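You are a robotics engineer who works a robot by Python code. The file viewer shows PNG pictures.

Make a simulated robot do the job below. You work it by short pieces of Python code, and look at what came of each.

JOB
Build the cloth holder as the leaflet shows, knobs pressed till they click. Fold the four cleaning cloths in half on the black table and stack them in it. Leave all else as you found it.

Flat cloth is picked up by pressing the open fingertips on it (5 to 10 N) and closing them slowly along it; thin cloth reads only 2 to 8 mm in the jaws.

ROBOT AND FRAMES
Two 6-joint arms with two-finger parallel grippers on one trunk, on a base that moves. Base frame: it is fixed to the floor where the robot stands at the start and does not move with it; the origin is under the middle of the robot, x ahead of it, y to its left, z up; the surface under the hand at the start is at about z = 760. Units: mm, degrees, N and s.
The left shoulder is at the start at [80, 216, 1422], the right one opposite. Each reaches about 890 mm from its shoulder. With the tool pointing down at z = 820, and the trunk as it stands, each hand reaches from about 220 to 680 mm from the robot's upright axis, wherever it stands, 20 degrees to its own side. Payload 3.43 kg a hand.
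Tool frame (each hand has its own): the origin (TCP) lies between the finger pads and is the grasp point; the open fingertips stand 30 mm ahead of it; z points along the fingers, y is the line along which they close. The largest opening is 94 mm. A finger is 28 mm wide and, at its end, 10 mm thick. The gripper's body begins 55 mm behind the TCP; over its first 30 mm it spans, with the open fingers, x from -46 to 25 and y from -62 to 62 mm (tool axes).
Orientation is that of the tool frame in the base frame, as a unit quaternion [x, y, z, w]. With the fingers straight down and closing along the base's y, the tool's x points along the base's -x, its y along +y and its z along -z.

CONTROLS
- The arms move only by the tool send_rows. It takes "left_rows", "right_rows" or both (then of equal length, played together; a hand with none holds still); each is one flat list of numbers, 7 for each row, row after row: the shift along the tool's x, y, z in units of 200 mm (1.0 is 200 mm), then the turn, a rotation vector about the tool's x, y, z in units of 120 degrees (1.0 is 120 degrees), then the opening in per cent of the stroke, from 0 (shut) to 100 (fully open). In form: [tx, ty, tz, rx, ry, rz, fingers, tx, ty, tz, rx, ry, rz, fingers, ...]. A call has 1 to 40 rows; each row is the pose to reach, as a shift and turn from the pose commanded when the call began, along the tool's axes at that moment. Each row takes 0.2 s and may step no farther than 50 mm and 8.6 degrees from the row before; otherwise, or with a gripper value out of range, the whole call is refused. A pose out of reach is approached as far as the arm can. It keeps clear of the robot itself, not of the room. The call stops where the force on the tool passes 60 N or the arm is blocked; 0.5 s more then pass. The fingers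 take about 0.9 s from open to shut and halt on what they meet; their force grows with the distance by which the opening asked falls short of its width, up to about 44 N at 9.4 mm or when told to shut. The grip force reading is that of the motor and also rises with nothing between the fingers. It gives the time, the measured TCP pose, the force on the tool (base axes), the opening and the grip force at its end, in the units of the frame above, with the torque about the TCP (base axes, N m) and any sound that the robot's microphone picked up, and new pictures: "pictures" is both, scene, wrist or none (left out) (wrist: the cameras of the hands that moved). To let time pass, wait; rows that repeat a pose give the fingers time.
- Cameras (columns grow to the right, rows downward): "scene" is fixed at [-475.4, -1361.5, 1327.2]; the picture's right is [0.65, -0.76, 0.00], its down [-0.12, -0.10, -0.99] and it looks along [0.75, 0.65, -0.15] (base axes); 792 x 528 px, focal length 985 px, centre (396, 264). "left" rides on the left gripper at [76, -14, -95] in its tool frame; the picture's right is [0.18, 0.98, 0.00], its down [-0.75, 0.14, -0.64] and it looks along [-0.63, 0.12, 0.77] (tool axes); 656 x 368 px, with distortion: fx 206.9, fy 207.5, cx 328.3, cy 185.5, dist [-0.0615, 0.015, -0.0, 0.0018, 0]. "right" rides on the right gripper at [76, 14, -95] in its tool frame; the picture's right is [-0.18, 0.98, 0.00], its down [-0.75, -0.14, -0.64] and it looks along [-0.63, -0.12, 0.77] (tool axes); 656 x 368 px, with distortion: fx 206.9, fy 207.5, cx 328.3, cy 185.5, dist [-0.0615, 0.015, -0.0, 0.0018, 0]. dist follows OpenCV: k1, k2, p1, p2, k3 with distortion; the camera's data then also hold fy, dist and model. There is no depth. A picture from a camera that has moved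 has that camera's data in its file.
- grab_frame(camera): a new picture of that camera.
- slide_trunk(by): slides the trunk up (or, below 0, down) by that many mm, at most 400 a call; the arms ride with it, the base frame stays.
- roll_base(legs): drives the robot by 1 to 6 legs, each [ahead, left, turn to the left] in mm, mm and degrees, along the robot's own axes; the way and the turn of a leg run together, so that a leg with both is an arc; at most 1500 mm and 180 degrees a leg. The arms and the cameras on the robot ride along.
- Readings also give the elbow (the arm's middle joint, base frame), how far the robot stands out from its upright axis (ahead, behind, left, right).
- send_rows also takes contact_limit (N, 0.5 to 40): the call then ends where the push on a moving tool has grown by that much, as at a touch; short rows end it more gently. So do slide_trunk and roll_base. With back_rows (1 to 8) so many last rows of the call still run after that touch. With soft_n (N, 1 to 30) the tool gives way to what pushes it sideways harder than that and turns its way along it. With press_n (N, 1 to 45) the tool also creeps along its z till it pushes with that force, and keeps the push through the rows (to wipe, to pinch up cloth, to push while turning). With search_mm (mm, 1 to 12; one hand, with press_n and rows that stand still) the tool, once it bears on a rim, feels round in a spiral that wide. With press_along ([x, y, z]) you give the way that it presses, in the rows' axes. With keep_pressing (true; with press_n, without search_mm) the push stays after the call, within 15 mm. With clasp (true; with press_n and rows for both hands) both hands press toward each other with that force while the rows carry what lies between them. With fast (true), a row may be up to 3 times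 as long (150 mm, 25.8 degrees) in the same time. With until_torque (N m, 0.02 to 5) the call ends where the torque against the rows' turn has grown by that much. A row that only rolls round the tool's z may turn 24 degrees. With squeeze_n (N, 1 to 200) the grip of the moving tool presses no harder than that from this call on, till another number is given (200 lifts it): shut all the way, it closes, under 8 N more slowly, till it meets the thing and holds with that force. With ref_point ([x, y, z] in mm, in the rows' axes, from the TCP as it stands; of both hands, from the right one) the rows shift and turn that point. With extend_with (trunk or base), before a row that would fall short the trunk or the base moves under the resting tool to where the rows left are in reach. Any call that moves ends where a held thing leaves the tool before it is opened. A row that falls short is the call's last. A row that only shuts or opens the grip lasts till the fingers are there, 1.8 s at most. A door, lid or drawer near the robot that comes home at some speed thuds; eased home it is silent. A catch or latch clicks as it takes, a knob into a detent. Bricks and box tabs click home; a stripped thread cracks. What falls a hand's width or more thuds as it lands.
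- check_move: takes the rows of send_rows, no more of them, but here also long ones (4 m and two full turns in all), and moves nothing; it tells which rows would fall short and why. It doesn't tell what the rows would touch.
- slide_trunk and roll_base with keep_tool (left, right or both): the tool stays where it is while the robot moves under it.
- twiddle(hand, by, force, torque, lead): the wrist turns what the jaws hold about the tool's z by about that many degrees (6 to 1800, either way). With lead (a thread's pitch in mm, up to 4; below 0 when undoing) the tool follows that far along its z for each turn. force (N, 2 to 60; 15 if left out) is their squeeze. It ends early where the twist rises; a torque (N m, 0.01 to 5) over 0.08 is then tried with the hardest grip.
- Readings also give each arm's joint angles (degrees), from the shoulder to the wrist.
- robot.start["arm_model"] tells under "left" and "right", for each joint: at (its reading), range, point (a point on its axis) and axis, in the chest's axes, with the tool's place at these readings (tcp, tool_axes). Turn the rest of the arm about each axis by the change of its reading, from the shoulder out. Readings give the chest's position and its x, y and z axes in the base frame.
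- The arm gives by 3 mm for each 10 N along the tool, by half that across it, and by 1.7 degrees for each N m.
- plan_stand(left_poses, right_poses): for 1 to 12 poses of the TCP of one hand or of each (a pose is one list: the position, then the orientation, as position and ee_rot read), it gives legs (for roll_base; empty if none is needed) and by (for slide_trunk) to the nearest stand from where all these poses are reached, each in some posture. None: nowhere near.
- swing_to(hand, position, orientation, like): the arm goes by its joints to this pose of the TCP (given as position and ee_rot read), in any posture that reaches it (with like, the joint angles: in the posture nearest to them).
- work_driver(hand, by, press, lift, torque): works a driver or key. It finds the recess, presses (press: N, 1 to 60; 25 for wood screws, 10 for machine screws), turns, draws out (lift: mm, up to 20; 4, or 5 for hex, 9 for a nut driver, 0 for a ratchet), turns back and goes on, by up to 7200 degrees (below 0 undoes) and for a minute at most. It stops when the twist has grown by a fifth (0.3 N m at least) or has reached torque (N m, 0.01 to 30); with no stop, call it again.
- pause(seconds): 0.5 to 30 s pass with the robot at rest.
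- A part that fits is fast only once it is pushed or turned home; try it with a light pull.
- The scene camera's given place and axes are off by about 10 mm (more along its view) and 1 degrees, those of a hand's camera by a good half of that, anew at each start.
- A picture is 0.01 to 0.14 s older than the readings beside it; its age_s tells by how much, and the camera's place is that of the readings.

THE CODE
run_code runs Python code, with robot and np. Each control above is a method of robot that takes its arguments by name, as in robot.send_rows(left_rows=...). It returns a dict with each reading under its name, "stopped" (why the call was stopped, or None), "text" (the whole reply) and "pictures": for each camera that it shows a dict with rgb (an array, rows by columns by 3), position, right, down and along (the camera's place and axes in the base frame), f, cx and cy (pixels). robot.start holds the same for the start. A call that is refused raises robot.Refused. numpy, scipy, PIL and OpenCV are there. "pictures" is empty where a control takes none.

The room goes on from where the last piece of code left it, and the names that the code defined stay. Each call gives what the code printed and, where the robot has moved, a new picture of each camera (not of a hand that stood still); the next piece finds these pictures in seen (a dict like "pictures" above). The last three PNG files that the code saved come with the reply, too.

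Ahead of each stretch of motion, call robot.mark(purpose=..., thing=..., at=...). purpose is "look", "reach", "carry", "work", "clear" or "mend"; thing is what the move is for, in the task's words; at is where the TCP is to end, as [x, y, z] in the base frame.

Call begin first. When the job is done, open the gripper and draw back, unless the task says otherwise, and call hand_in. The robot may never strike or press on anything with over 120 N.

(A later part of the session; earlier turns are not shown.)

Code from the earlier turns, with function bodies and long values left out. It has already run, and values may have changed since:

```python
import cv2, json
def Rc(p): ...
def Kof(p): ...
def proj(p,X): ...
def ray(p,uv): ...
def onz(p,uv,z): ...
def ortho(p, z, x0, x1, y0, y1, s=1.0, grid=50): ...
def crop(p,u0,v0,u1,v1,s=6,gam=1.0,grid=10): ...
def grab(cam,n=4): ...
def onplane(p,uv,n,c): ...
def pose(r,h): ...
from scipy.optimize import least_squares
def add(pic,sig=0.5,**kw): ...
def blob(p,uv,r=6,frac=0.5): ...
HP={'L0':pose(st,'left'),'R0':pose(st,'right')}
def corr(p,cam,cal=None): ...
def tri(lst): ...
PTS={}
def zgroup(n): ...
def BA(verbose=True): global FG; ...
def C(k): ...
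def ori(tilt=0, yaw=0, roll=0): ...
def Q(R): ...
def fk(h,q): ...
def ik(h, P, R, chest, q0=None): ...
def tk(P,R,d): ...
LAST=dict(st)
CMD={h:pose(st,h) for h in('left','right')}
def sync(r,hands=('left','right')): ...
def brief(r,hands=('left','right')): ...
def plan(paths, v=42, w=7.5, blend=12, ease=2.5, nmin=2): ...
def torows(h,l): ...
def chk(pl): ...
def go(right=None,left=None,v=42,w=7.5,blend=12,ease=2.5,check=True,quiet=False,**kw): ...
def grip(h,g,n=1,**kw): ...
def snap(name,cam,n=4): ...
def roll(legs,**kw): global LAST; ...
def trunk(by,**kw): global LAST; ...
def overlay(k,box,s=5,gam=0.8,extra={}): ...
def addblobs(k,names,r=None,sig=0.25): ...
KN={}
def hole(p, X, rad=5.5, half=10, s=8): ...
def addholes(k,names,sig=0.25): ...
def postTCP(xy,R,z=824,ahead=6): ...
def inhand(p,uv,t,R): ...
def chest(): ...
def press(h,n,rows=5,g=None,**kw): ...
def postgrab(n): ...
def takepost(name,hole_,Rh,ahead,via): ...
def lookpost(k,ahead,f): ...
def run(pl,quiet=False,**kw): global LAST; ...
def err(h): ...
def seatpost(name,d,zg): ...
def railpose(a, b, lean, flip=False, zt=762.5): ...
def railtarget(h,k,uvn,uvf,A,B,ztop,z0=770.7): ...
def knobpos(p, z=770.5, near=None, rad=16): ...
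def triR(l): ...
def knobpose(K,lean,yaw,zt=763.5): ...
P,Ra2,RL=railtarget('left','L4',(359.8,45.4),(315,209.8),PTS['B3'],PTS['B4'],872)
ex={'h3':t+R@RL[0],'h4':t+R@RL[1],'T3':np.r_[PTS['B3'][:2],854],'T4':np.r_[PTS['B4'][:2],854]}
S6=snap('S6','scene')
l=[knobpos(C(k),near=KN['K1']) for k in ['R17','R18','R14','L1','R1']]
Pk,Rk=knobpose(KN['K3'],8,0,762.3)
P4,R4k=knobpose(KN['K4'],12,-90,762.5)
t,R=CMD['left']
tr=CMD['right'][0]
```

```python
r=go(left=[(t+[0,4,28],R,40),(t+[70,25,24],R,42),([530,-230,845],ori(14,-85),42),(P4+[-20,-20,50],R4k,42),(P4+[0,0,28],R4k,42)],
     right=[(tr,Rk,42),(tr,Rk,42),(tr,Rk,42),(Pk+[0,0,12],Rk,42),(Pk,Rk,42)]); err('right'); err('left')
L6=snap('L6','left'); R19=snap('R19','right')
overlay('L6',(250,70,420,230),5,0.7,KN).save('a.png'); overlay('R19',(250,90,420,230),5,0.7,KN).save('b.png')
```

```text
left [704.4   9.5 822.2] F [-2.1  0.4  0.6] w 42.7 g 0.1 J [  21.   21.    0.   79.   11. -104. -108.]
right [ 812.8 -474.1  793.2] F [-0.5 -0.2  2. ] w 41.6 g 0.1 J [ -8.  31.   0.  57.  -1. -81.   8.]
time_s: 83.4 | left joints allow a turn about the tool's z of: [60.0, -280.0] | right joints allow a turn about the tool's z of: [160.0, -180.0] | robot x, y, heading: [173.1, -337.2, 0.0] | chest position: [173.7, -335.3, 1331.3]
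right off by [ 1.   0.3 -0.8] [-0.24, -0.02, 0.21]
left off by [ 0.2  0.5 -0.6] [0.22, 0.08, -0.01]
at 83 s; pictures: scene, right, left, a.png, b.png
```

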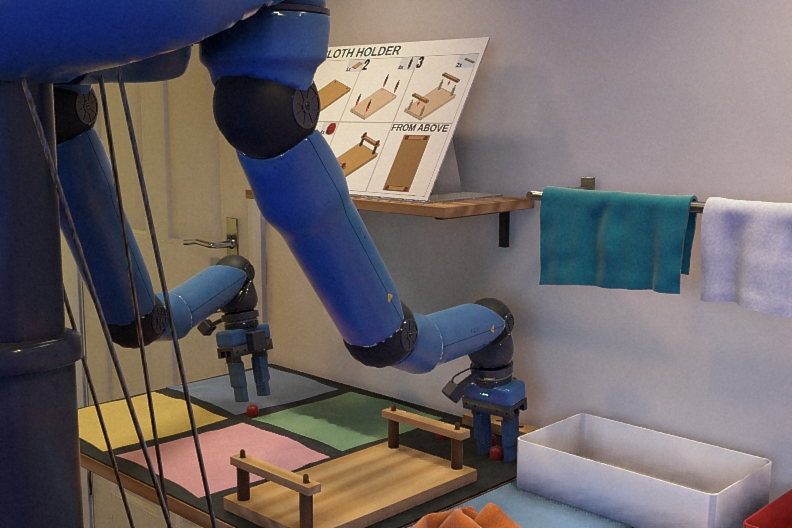

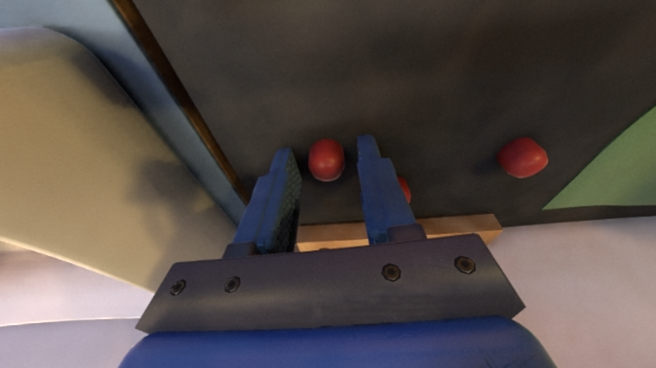

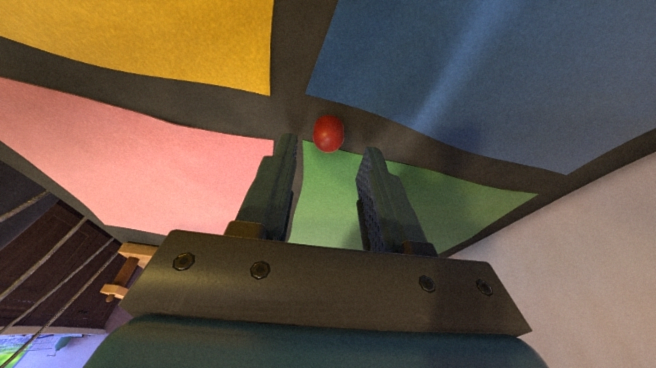

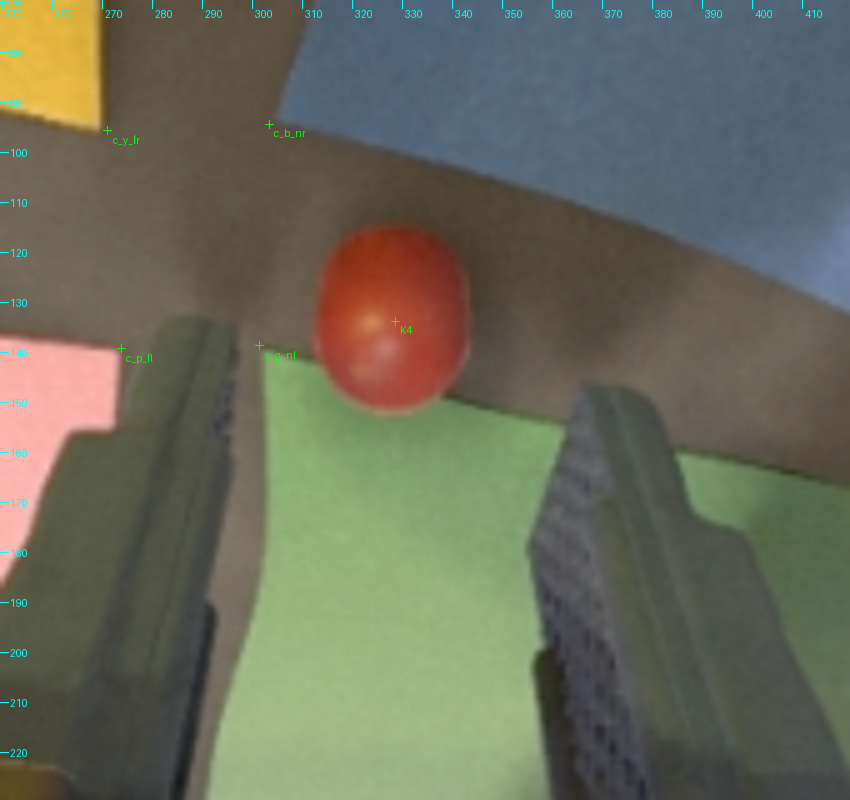

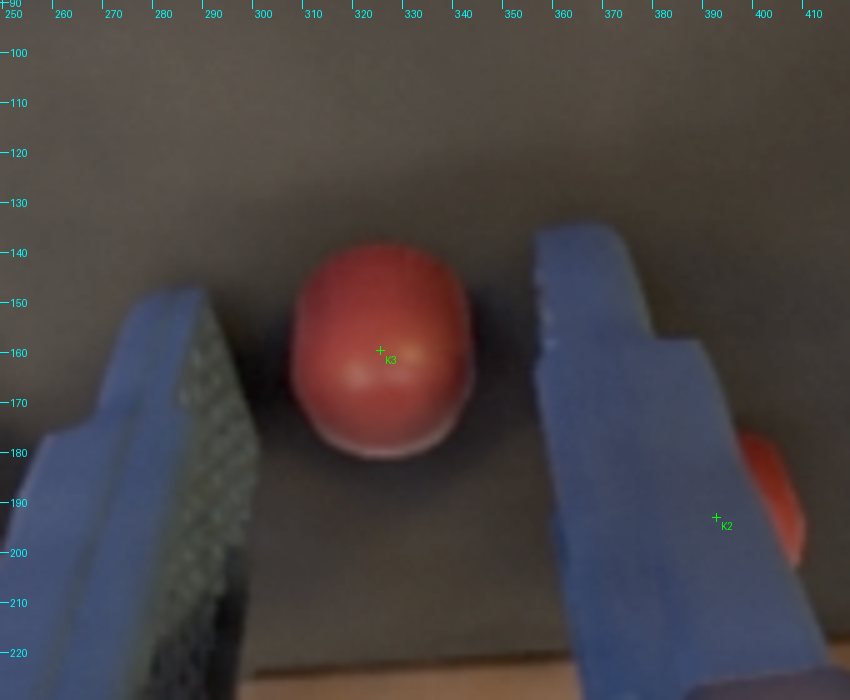

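```python
def knobfit(k,near,r0=11.3):
    # fit axis xy from the outline of a cylinder with a rounded top standing on the table
    p=C(k); uv=proj(p,np.r_[near[:2],768]); a=p['rgb'].astype(float)
    red=(a[...,0]-a[...,1]*1.25)/(a[...,0]+12); m=(red>0.16).astype(np.uint8)
    m=cv2.morphologyEx(m,cv2.MORPH_CLOSE,np.ones((3,3),np.uint8)); n,lab=cv2.connectedComponents(m); i=lab[int(uv[1]),int(uv[0])]
    return p,np.argwhere(lab==i)[:,::-1].astype(float)
ANG=np.linspace(0,2*np.pi,24,endpoint=False); DIRS=np.c_[np.cos(ANG),np.sin(ANG)]
def knobmodel(xy,r,h,rr,z0=759):
    th=np.linspace(0,2*np.pi,48,endpoint=False); prof=[(r,0)]+[(r-rr+rr*np.cos(a),h-rr+rr*np.sin(a)) for a in np.linspace(0,np.pi/2,7)]
    return np.array([[xy[0]+q*np.cos(t),xy[1]+q*np.sin(t),z0+z] for q,z in prof for t in th])
views={'K3':['R19','R18','R15','R16','R17','L3'],'K4':['L6','L2','L1'],'K2':['R15','R16','R11','R8','L3'],'K1':['R19','R17','R18']}
D={n:[knobfit(k,KN[n]) for k in ks] for n,ks in views.items()}
def ff(x):
    o=[]
    for j,n in enumerate(D):
        M=knobmodel(x[3+2*j:5+2*j],*x[:3])
        for p,pts in D[n]: o.append((proj(p,M)@DIRS.T).max(0)-(pts@DIRS.T).max(0)-0.3)
    return np.concatenate(o)
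s=least_squares(ff,np.r_[11.3,20,7,np.concatenate([KN[n][:2] for n in D])],loss='soft_l1'); print(s.x,np.abs(s.fun).reshape(-1,24).mean(1))
for j,n in enumerate(D): KN[n]=np.r_[s.x[3+2*j:5+2*j],768]
```

```text
[  12.2   21.6    9.5  814.5 -474.3  704.     5.   858.1 -428.5  836.5 -342.3] [0.5 0.6 0.4 0.4 0.5 0.4 0.6 0.5 0.3 0.4 0.4 0.4 0.6 0.5 0.4 0.8 0.5]
at 83 s; pictures: none, as the robot has not moved
```

```python
KH={}
def gripknob(h,n):
    r=grip(h,0); t,R=pose(r,h); K=np.r_[KN[n][:2],759]; loc=(K-t)@CMD[h][1]; print('knob foot in tool',loc); loc[1]=0; KH[h]=loc
def knobover(h,B,R,zb): return np.r_[PTS[B][:2],zb]-R@KH[h]
gripknob('right','K3')
t,R=CMD['right']; P=knobover('right','B2',R,859); P4,R4k=knobpose(KN['K4'],12,-90,762.5)
robot.mark(purpose='carry',thing='first knob',at=P.tolist())
tl=CMD['left'][0]
r=go(right=[(t+[-5,0,50],R,0),(P+[50,0,4],R,0),(P+[10,0,4],R,0),(P,R,0)],left=[((tl+P4)/2,None,42),(P4,None,42),(P4,None,42),(P4,None,42)],v=32,blend=8); err('right'); err('left')
def lookknob(h,k,B):
    p=snap(k,h); t,R=HP[k]; kb=t+R@KH[h]; ex={'kb':kb,'T':np.r_[PTS[B][:2],854],'F':np.r_[PTS[B][:2],842.7]}; print(ex)
    overlay(k,(270,90,390,210),7,0.7,ex).save('a.png'); S=snap('Sx','scene'); u,v=proj(S,ex['T']).astype(int); overlay('Sx',(u-40,v-50,u+40,min(v+30,528)),10,0.7,ex).save('b.png')
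lookknob('right','R20','B2')
```

```text
right [ 812.5 -474.4  792.7] F [ 0.5 -0.2  2. ] w 21.0 g 44.0 J [ -8.  31.   0.  57.  -1. -81.   8.]
time_s: 84.4 | right joints allow a turn about the tool's z of: [160.0, -180.0] | robot x, y, heading: [173.1, -337.2, 0.0] | chest position: [173.8, -335.2, 1331.3]
knob foot in tool [ 2.7  0.1 33.6]
left [704.1   8.7 794.3] F [-0.4  2.3  0.8] w 42.7 g 0.0 J [  21.   20.    0.   74.   11.  -99. -109.]
right [ 688.3 -484.4  891.4] F [1.5 0.8 0.9] w 21.0 g 44.2 J [ -10.   12.    0.  105.   -2. -109.    9.]
time_s: 86.8 | left joints allow a turn about the tool's z of: [60.0, -280.0] | right joints allow a turn about the tool's z of: [160.0, -180.0] | robot x, y, heading: [173.2, -337.2, 0.0] | chest position: [173.7, -335.2, 1331.3]
right off by [-0.   0.7 -1.3] [-0.24, 0.09, 0.21]
left off by [ 0.1 -0.5 -0.5] [0.23, 0.09, 0.07]
{'kb': array([ 690.2, -484.5,  857.7]), 'T': array([ 690.3, -485.1,  854. ]), 'F': array([ 690.3, -485.1,  842.7])}
at 87 s; pictures: scene, right, left, a.png, b.png
```

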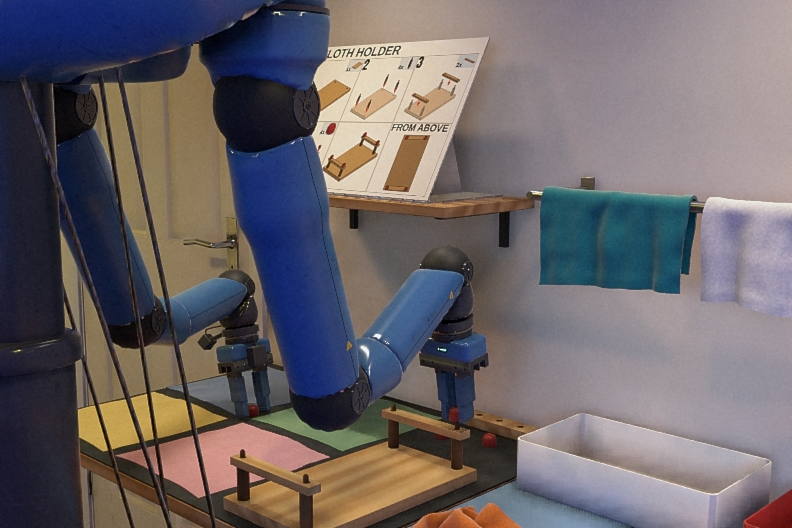

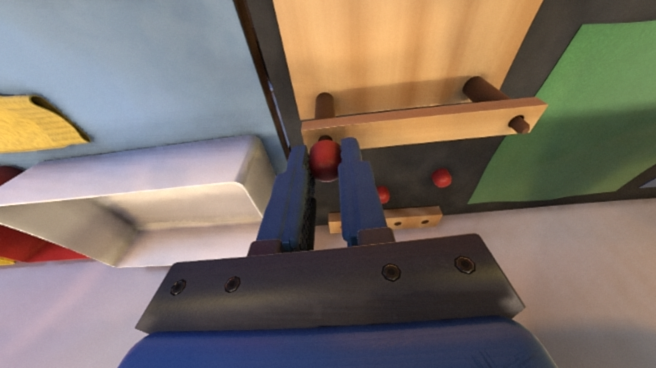

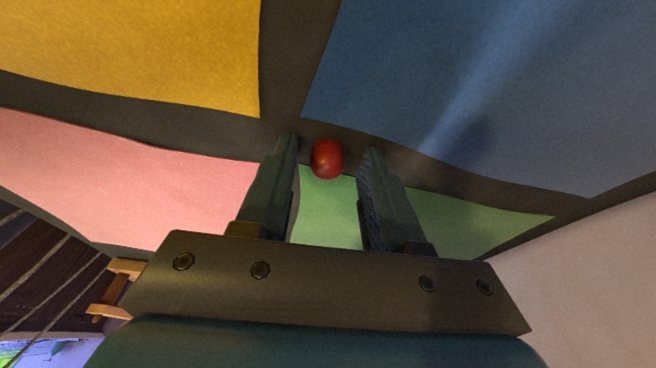

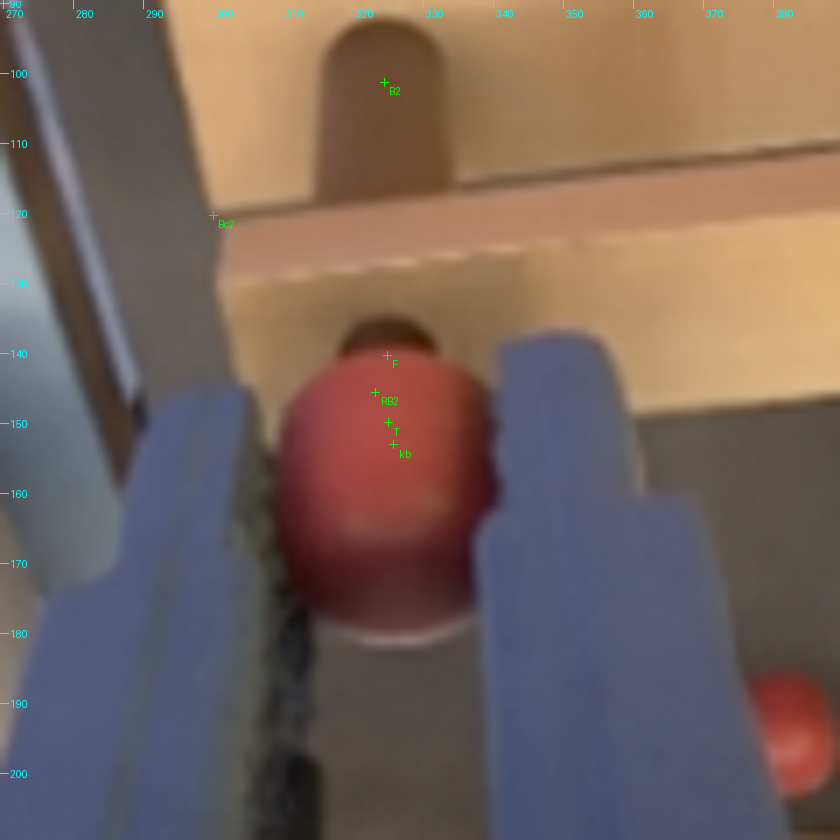

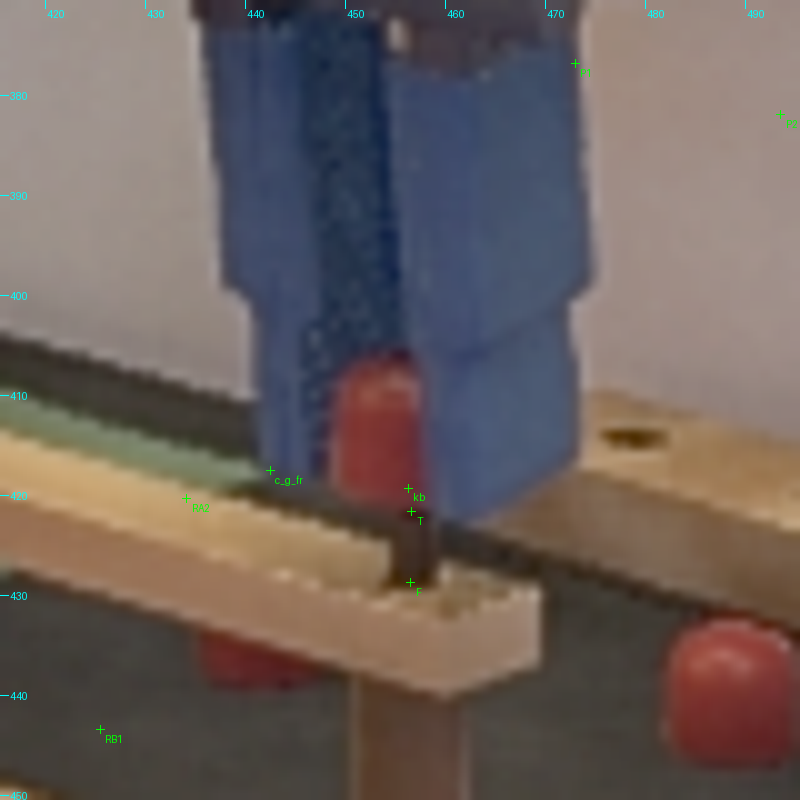

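```python
t=CMD['right'][0]+[0,-0.4,0]
robot.mark(purpose='work',thing='first knob',at=[t[0],t[1],876.5])
r=go(right=[(np.r_[t[:2],868],None,0)],v=4,ease=1,blend=1,contact_limit=30); err('right')
S=snap('Sx','scene'); crop(S,416,371,496,451,10,0.7).save('b.png'); p=snap('Rx','right'); crop(p,270,90,390,210,7,0.7).save('a.png')
```

```text
right [ 689.1 -484.5  876.5] F [ 0.2 -0.4 22.1] w 21.0 g 44.4 J [ -10.   11.    0.  103.   -2. -106.    9.]
time_s: 88.9 | right joints allow a turn about the tool's z of: [160.0, -180.0] | robot x, y, heading: [173.1, -337.2, 0.0] | chest position: [171.3, -334.5, 1331.5] | heard: snap
right off by [0.8 1.  8.5] [-0.24, -0.6, 0.1]
at 89 s; pictures: scene, right, b.png, a.png
```

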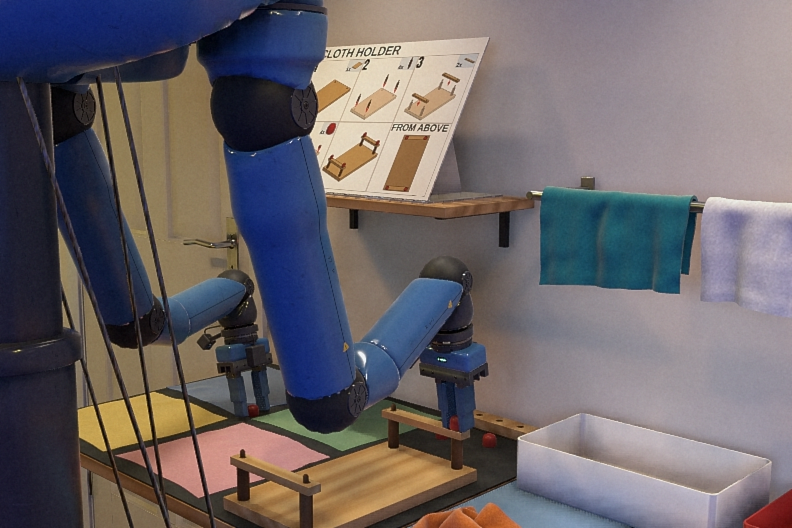

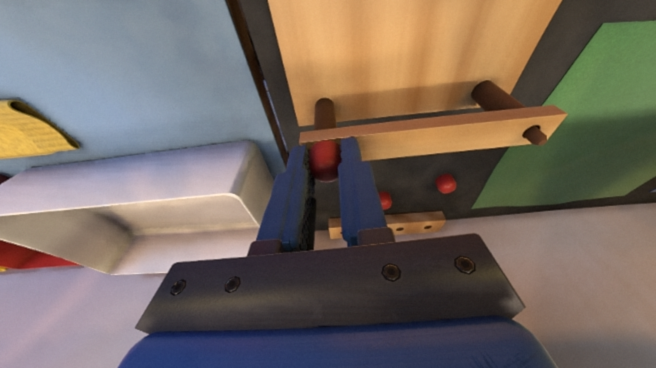

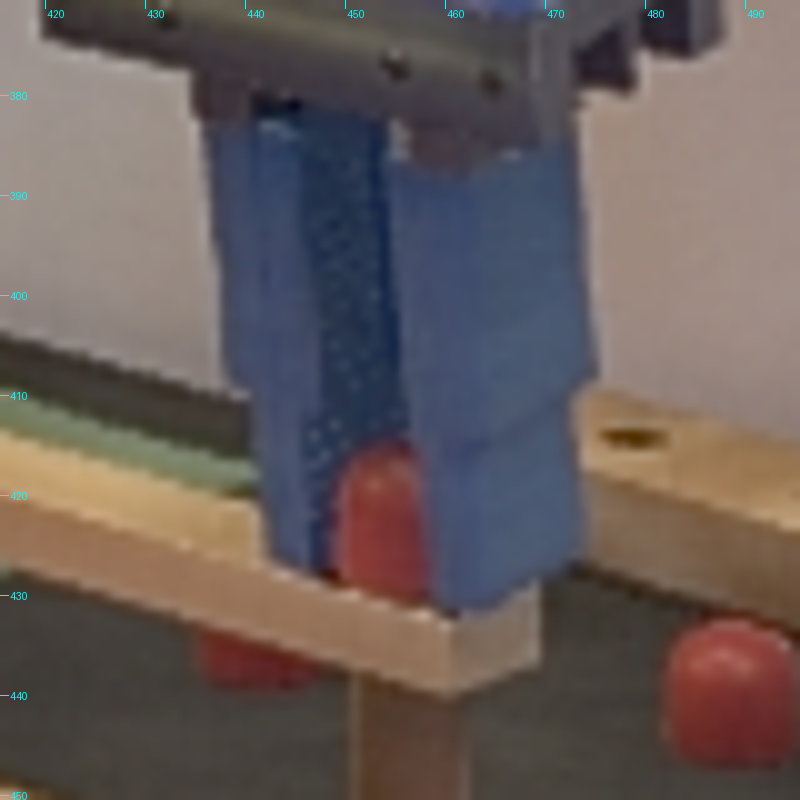

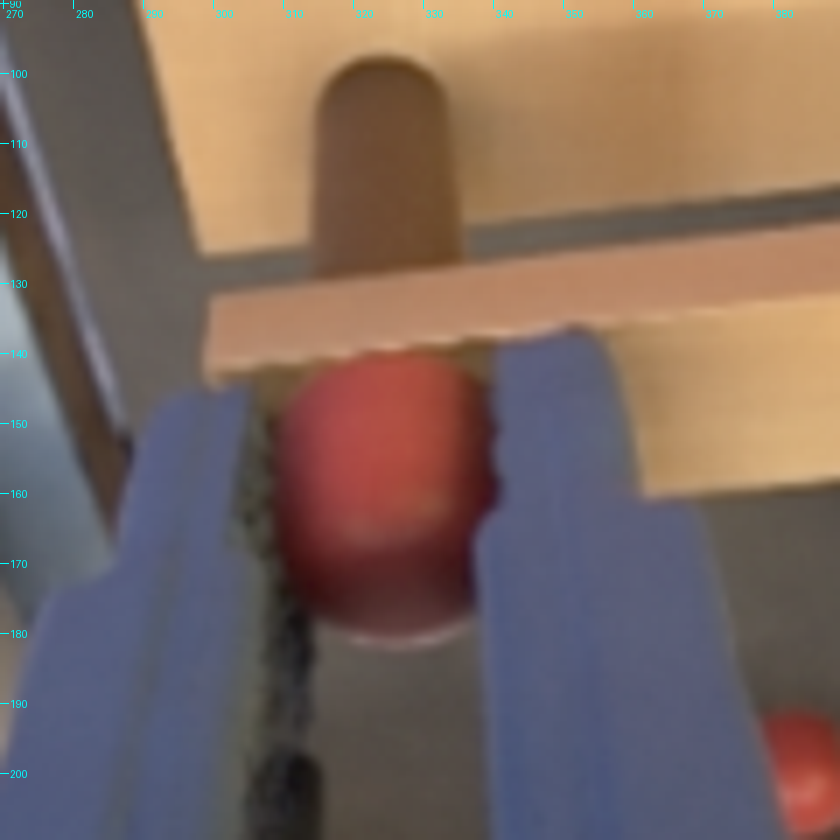

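```python
def letgoknob(h,z):
    t,R=CMD[h]; t=np.r_[t[:2],z]
    robot.mark(purpose='clear',thing='knob',at=t.tolist())
    return run({h:[((t+CMD[h][0])/2,R,0),(t,R,0),(t,R,40),(t,R,40),(t,R,40)]},quiet=True)
letgoknob('right',877.5)
gripknob('left','K4')
tl,Rl=CMD['left']; RL3=ori(12,-75); P=knobover('left','B3',RL3,859.5)
t,R=CMD['right']; Pk,Rk=knobpose(KN['K1'],12,8,762.3)
robot.mark(purpose='carry',thing='second knob',at=P.tolist())
r=go(left=[(tl+[-3,-3,35],Rl,0),([560,-170,850],RL3,0),(P+[45,25,2],RL3,0),(P+[8,4,3],RL3,0),(P,RL3,0)],
     right=[(t+[25,0,16],R,40),(t+[80,50,10],Rk,42),(Pk+[-10,-10,45],Rk,42),(Pk+[0,0,12],Rk,42),(Pk,Rk,42)],v=38,blend=8); err('right'); err('left')
lookknob('left','L7','B3')
```

```text
left [704.4   8.7 794.7] F [-0.3  1.   1.4] w 21.7 g 44.1 J [  21.   21.    0.   74.   11.  -99. -109.]
time_s: 91.5 | left joints allow a turn about the tool's z of: [60.0, -280.0] | robot x, y, heading: [173.1, -337.2, 0.0] | chest position: [173.7, -335.1, 1331.3]
knob foot in tool [ 3.8 -0.4 35.7]
left [ 394.  -328.   894.6] F [-0.3  2.4 -0.4] w 21.7 g 44.2 J [ -52.  -20.    0.  138.    5. -107.  -21.]
right [ 832.7 -342.4  792.9] F [-0.3  1.7 -0.3] w 43.0 g 0.1 J [-21.  42.   0.  39.  -3. -68.  13.]
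time_s: 95.1 | left joints allow a turn about the tool's z of: [150.0, -190.0] | right joints allow a turn about the tool's z of: [150.0, -180.0] | robot x, y, heading: [173.1, -337.2, 0.0] | chest position: [173.7, -335.3, 1331.3]
right off by [ 0.3  0.5 -1.7] [-0.03, -0.09, 0.07]
left off by [ 0.2 -1.  -0.6] [0.03, 0.11, 0.03]
{'kb': array([ 394.9, -331.5,  858.9]), 'T': array([ 394.8, -330.6,  854. ]), 'F': array([ 394.8, -330.6,  842.7])}
at 95 s; pictures: scene, right, left, a.png, b.png
```

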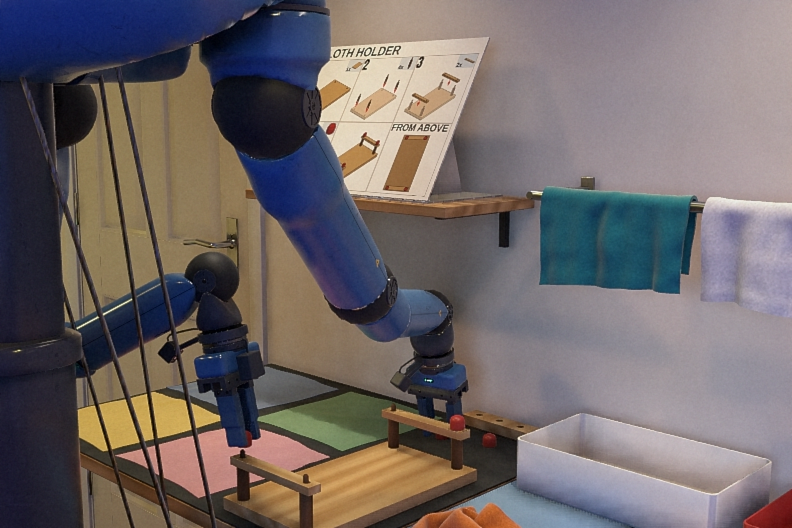

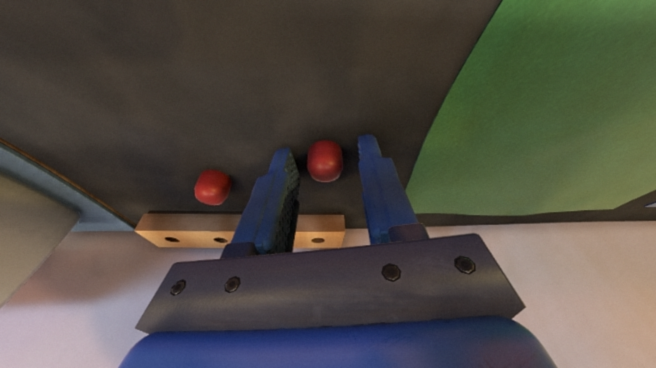

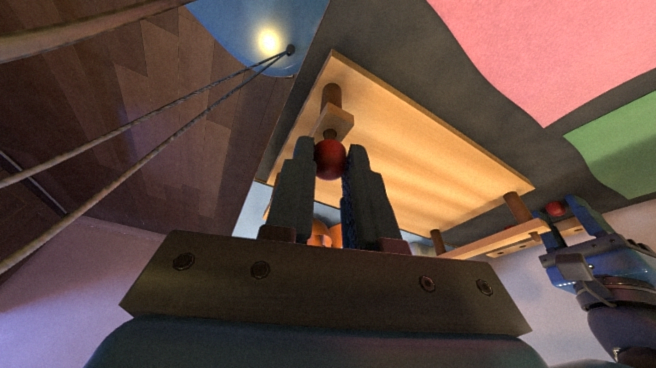

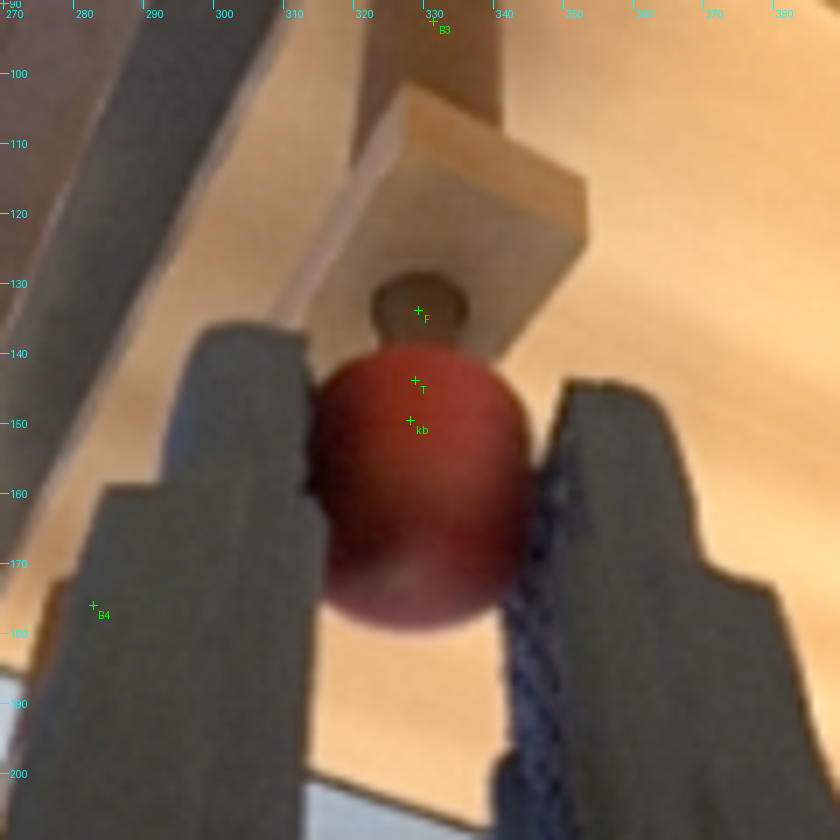

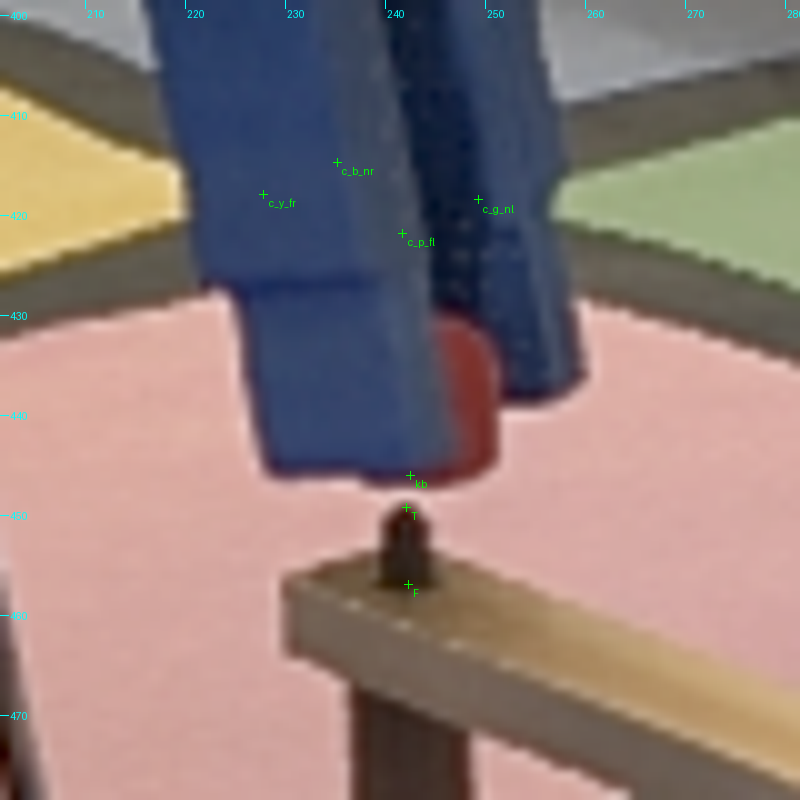

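```python
def pressknob(h,name,d):
    m=pose(LAST,h)[0]; zs=m[2]-((m+CMD[h][1]@KH[h])[2]-842.7); t=CMD[h][0]+d
    robot.mark(purpose='work',thing=name,at=[t[0],t[1],zs])
    r=go(**{h:[(t+[0,0,-2],None,0),(np.r_[t[:2],zs-8.5],None,0)]},v=4,ease=1,blend=1,contact_limit=32); err(h); print('seat at',zs); return r,zs
r,zs=pressknob('left','second knob',np.array([-0.6,1.1,0]))
S=snap('Sx','scene'); crop(S,202,400,282,480,10,0.7).save('b.png'); p=snap('Lx','left'); crop(p,270,90,390,210,7,0.7).save('a.png')
```

```text
left [ 393.2 -326.9  877.6] F [-0.5  2.7 24.6] w 21.7 g 44.9 J [ -52.  -21.    0.  136.    5. -103.  -21.]
time_s: 97.1 | left joints allow a turn about the tool's z of: [150.0, -190.0] | robot x, y, heading: [173.1, -337.1, 0.0] | chest position: [172.5, -335.0, 1331.6] | heard: snap
left off by [-0.  -1.   7.7] [-0.5, -0.2, 0.05]
seat at 878.4000000000001
at 97 s; pictures: scene, left, b.png, a.png
```

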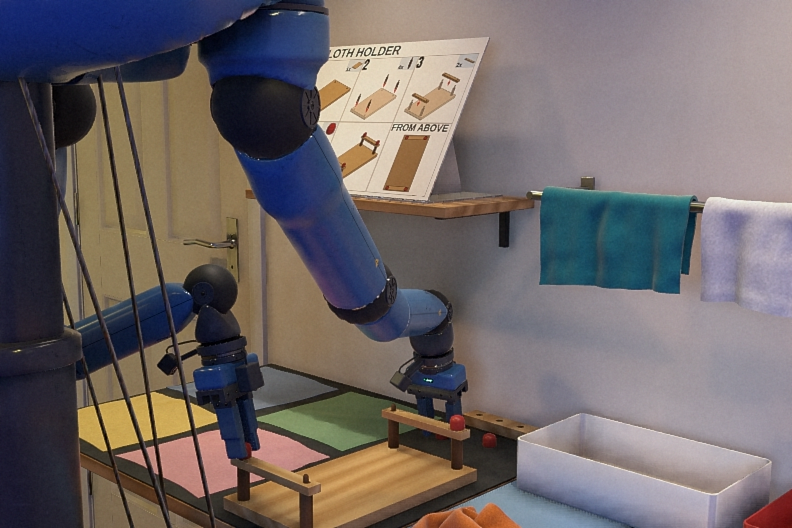

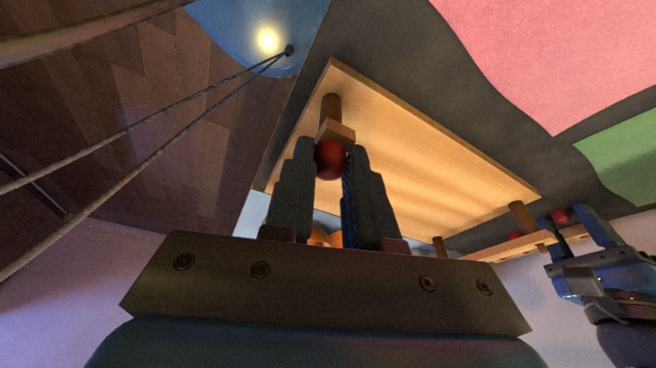

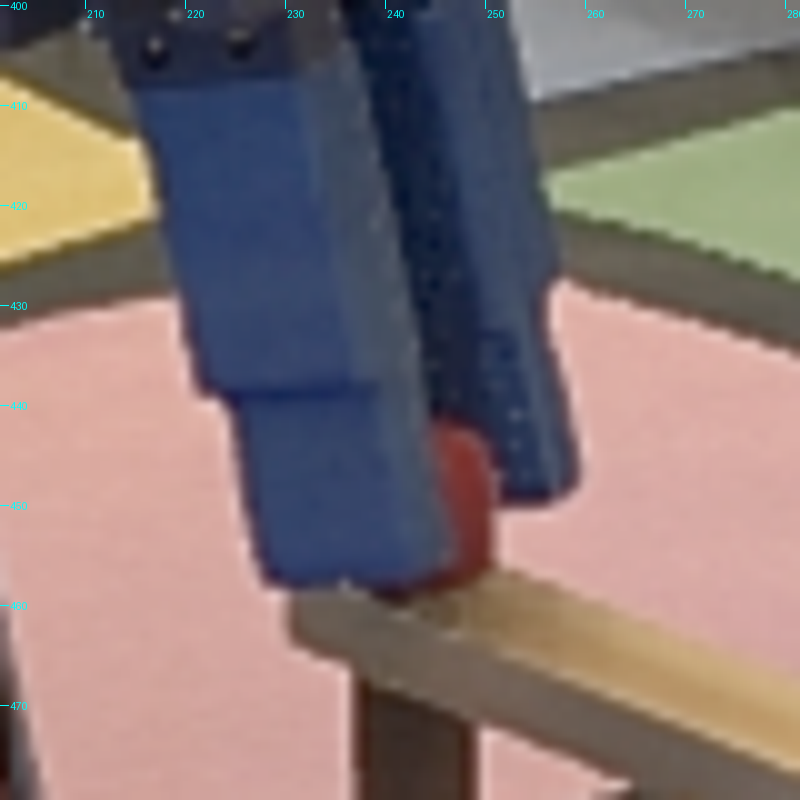

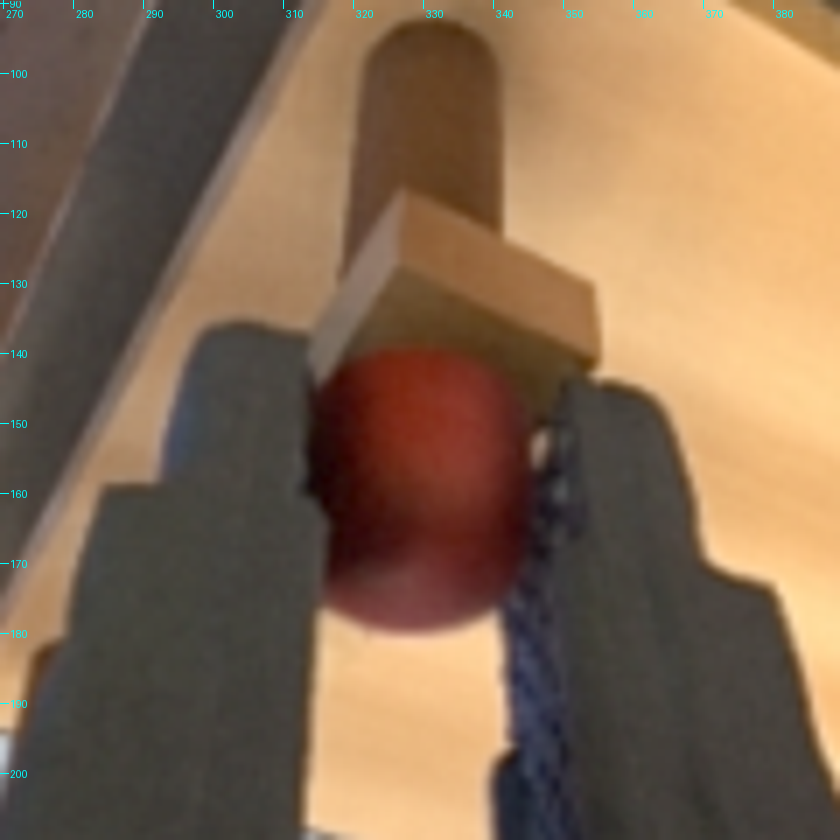

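```python
letgoknob('left',879)
gripknob('right','K1')
tl,Rl=CMD['left']; fl=postTCP(tl,Rl)[1]; t,R=CMD['right']; P=knobover('right','B1',R,859.5)
robot.mark(purpose='carry',thing='third knob',at=P.tolist())
r=go(left=[(tl-fl*12+[0,0,14],Rl,40),(tl-fl*50+[0,0,16],Rl,40),([440,-150,865],ori(5,-90),40),([450,-30,850],ori(0,-95),40)],
     right=[(t+[-5,0,45],R,0),(P+[50,0,4],R,0),(P+[10,0,4],R,0),(P,R,0)],v=36,blend=8); err('right'); err('left')
lookknob('right','R21','B1')
```

```text
right [ 832.2 -342.9  793.1] F [ 0.4  0.8 -0.8] w 21.3 g 43.9 J [-21.  41.   0.  39.  -3. -69.  13.]
time_s: 99.5 | right joints allow a turn about the tool's z of: [150.0, -180.0] | robot x, y, heading: [173.1, -337.2, 0.0] | chest position: [173.7, -335.2, 1331.3]
knob foot in tool [ 2.9  0.  34.3]
left [449.8 -30.1 849.6] F [-1.6 -1.  -0.8] w 39.9 g 0.1 J [  25.  -21.    0.  131.   -0. -110. -120.]
right [ 694.7 -349.2  892.3] F [ 0.9 -0.9  0.3] w 21.3 g 44.2 J [ -26.   17.    0.   97.   -4. -103.   17.]
time_s: 102.7 | left joints allow a turn about the tool's z of: [50.0, -290.0] | right joints allow a turn about the tool's z of: [150.0, -190.0] | robot x, y, heading: [173.1, -337.2, 0.0] | chest position: [173.7, -335.1, 1331.3]
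right off by [ 0.5  0.5 -1.3] [-0.16, 0.02, 0.06]
left off by [-0.2 -0.1 -0.4] [-0.07, 0.25, -0.11]
{'kb': array([ 699. , -348.7,  858.2]), 'T': array([ 698.4, -349.1,  854. ]), 'F': array([ 698.4, -349.1,  842.7])}
at 103 s; pictures: scene, right, left, a.png, b.png
```

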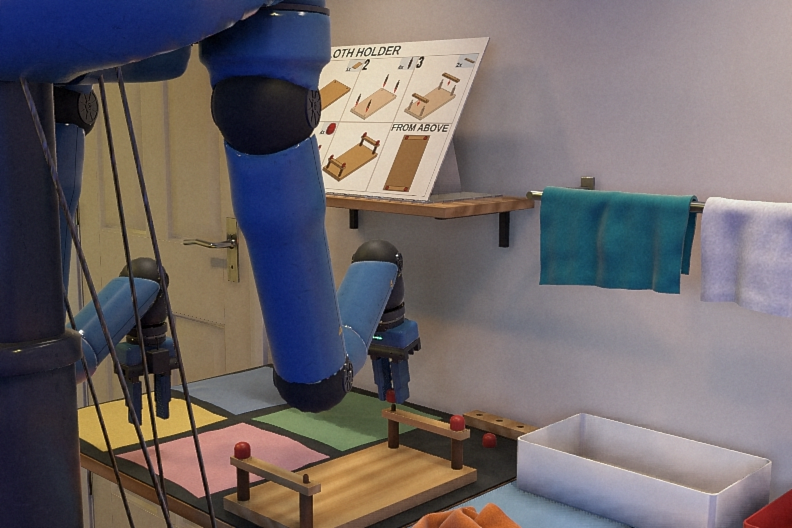

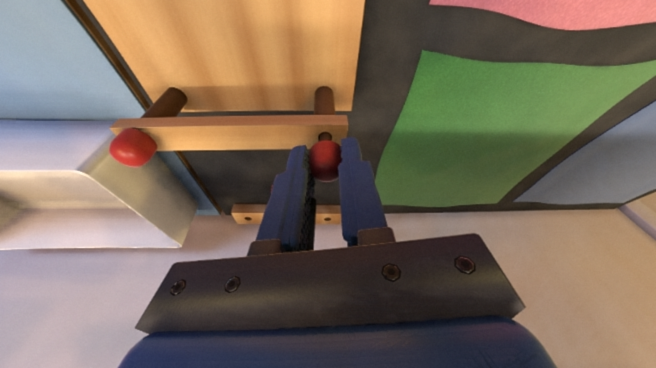

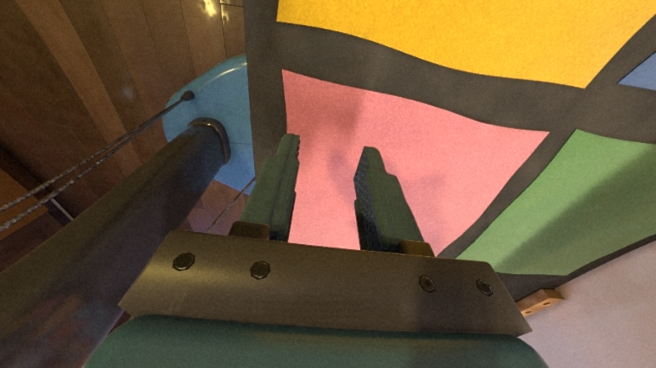

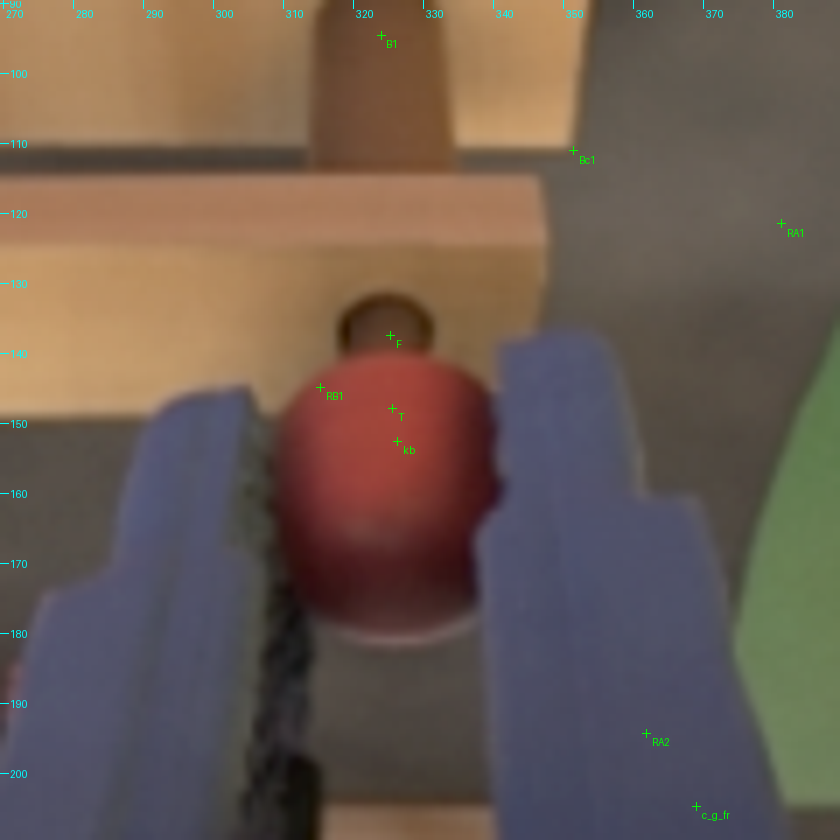

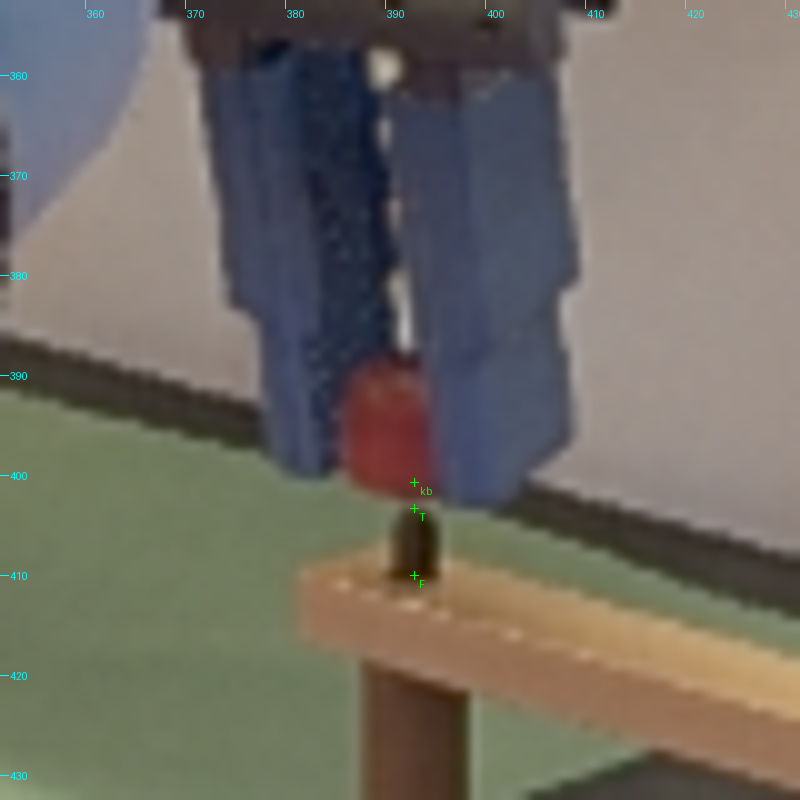

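```python
r,zs=pressknob('right','third knob',np.array([-0.3,-0.5,0]))
assert 'snap' in r['text']
letgoknob('right',zs+0.8)
t,R=CMD['right']; Pk,Rk=knobpose(KN['K2'],12,5,762.8)
robot.mark(purpose='reach',thing='fourth knob',at=Pk.tolist())
r=go(right=[(t+[28,4,16],R,40),(t+[85,-30,10],Rk,42),(Pk+[-10,5,45],Rk,42),(Pk+[0,0,12],Rk,42),(Pk,Rk,42)],v=38,blend=8); err('right')
R22=snap('R22','right'); overlay('R22',(250,90,420,230),5,0.7,KN).save('a.png')
KH['right']=KH['right']
for yw in (0,15,30,45):
    R_=ori(12,yw); P=knobover('right','B4',R_,859.5); t=CMD['right'][0]
    pl=plan({'right':[(t+[-10,0,50],Rk,0),([750,-420,893],Rk,0),([620,-425,893],Rk,0),(P+[50,5,2],R_,0),(P+[10,0,3],R_,0),(P,R_,0),(P-[0,0,22],R_,0)]},v=38,blend=8); print(yw,chk(pl)[:200])
```

```text
right [ 694.8 -349.1  876.5] F [-1.2 -1.7 20.9] w 21.3 g 43.5 J [ -26.   16.    0.   95.   -4. -100.   17.]
time_s: 104.6 | right joints allow a turn about the tool's z of: [150.0, -190.0] | robot x, y, heading: [173.1, -337.2, 0.0] | chest position: [171.1, -335.2, 1331.5] | heard: snap
right off by [0.9 1.1 8.2] [-0.11, -0.68, 0.06]
seat at 876.8000000000001
right [ 854.7 -429.   794. ] F [0.  0.2 0.2] w 43.0 g 0.1 J [-12.  40.   0.  41.  -2. -69.   7.]
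time_s: 108.3 | right joints allow a turn about the tool's z of: [160.0, -180.0] | robot x, y, heading: [173.1, -337.2, 0.0] | chest position: [173.5, -335.2, 1331.3]
right off by [ 0.8 -0.1 -1.1] [-0.31, -0.2, 0.27]
0 right hand would fall short: row 16, 17 (row 16: the arm would meet the robot's body; short by 15.0 mm and 0.0 degrees; no clear posture reaches the last pose from here; it does with the base 0.0 mm a
15 every row is in reach
30 right hand would fall short: row 15 (row 15: joint 3 at its end (1 is at the shoulder); short by 7.0 mm and 0.0 degrees; another posture of the arm reaches the last pose; with extend_with the robot lo
45 right hand would fall short: row 16 (row 16: joint 3 at its end (1 is at the shoulder); short by 5.0 mm and 0.0 degrees; another posture of the arm reaches the last pose; with extend_with the robot lo
at 108 s; pictures: scene, right, a.png
```

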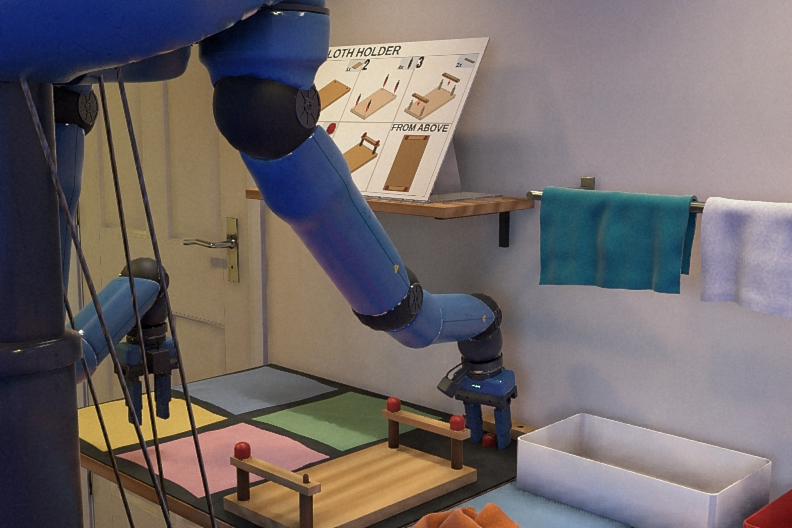

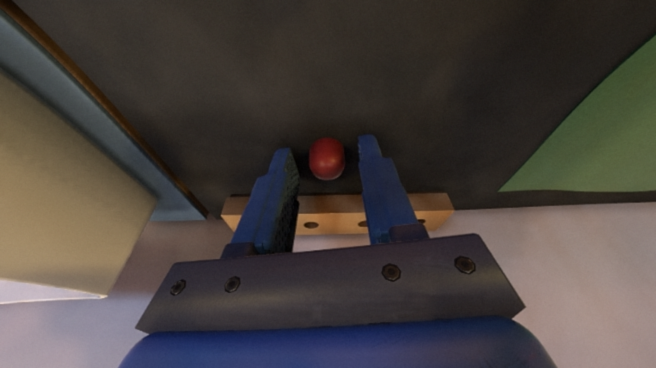

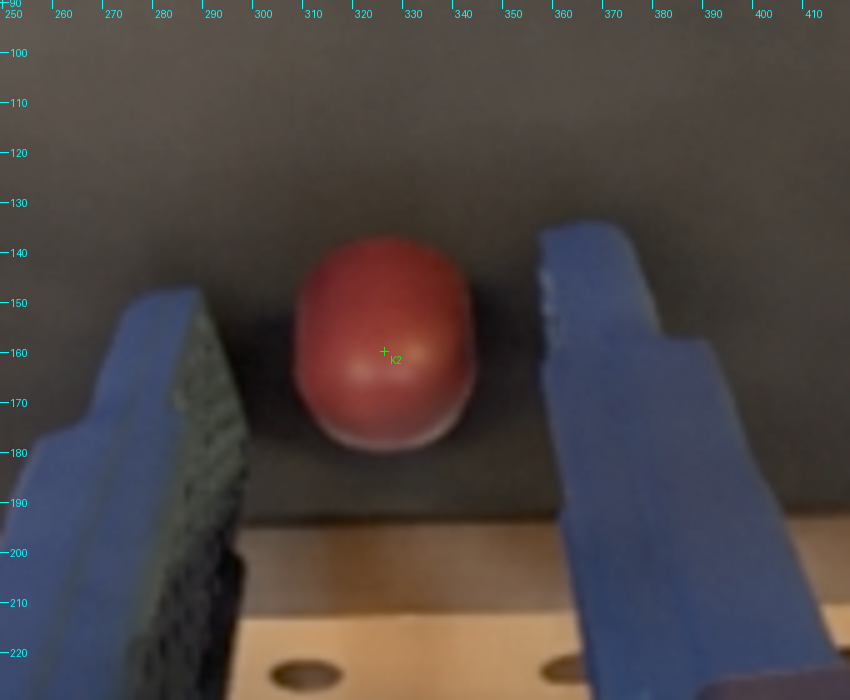

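```python
gripknob('right','K2')
R_=ori(12,15); P=knobover('right','B4',R_,859); t=CMD['right'][0]
robot.mark(purpose='carry',thing='fourth knob',at=P.tolist())
r=go(right=[(t+[-10,0,50],Rk,0),([760,-420,897],Rk,0),([620,-425,897],Rk,0),(P+[50,5,1],R_,0),(P+[10,0,1.5],R_,0),(P,R_,0)],v=38,blend=8); err('right')
lookknob('right','R23','B4')
```

```text
right [ 853.9 -429.   794. ] F [ 0.4  0.  -0.2] w 21.3 g 44.2 J [-12.  40.   0.  41.  -2. -69.   7.]
time_s: 109.5 | right joints allow a turn about the tool's z of: [160.0, -180.0] | robot x, y, heading: [173.1, -337.2, 0.0] | chest position: [173.7, -335.1, 1331.3]
knob foot in tool [ 3.2  0.1 35.1]
Traceback (most recent call last):
  File "code50", line 5, in <module>
    r=go(right=[(t+[-10,0,50],Rk,0),([760,-420,897],Rk,0),([620,-425,897],Rk,0),(P+[50,5,1],R_,0),(P+[10,0,1.5],R_,0),(P,R_,0)],v=38,blend=8); err('right')
  File "code10", line 61, in go
    if 'every row is in reach' not in t: raise RuntimeError(t)
                                         ^^^^^^^^^^^^^^^^^^^^^
RuntimeError: right hand would fall short: row 16, 17 (row 16: joint 3 at its end (1 is at the shoulder); short by 5.0 mm and 0.0 degrees; the last pose is in reach with the trunk moved by 50.0 mm; with extend_with the robot looks for a place from which the rows are in reach)
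at 110 s; pictures: scene, right
```

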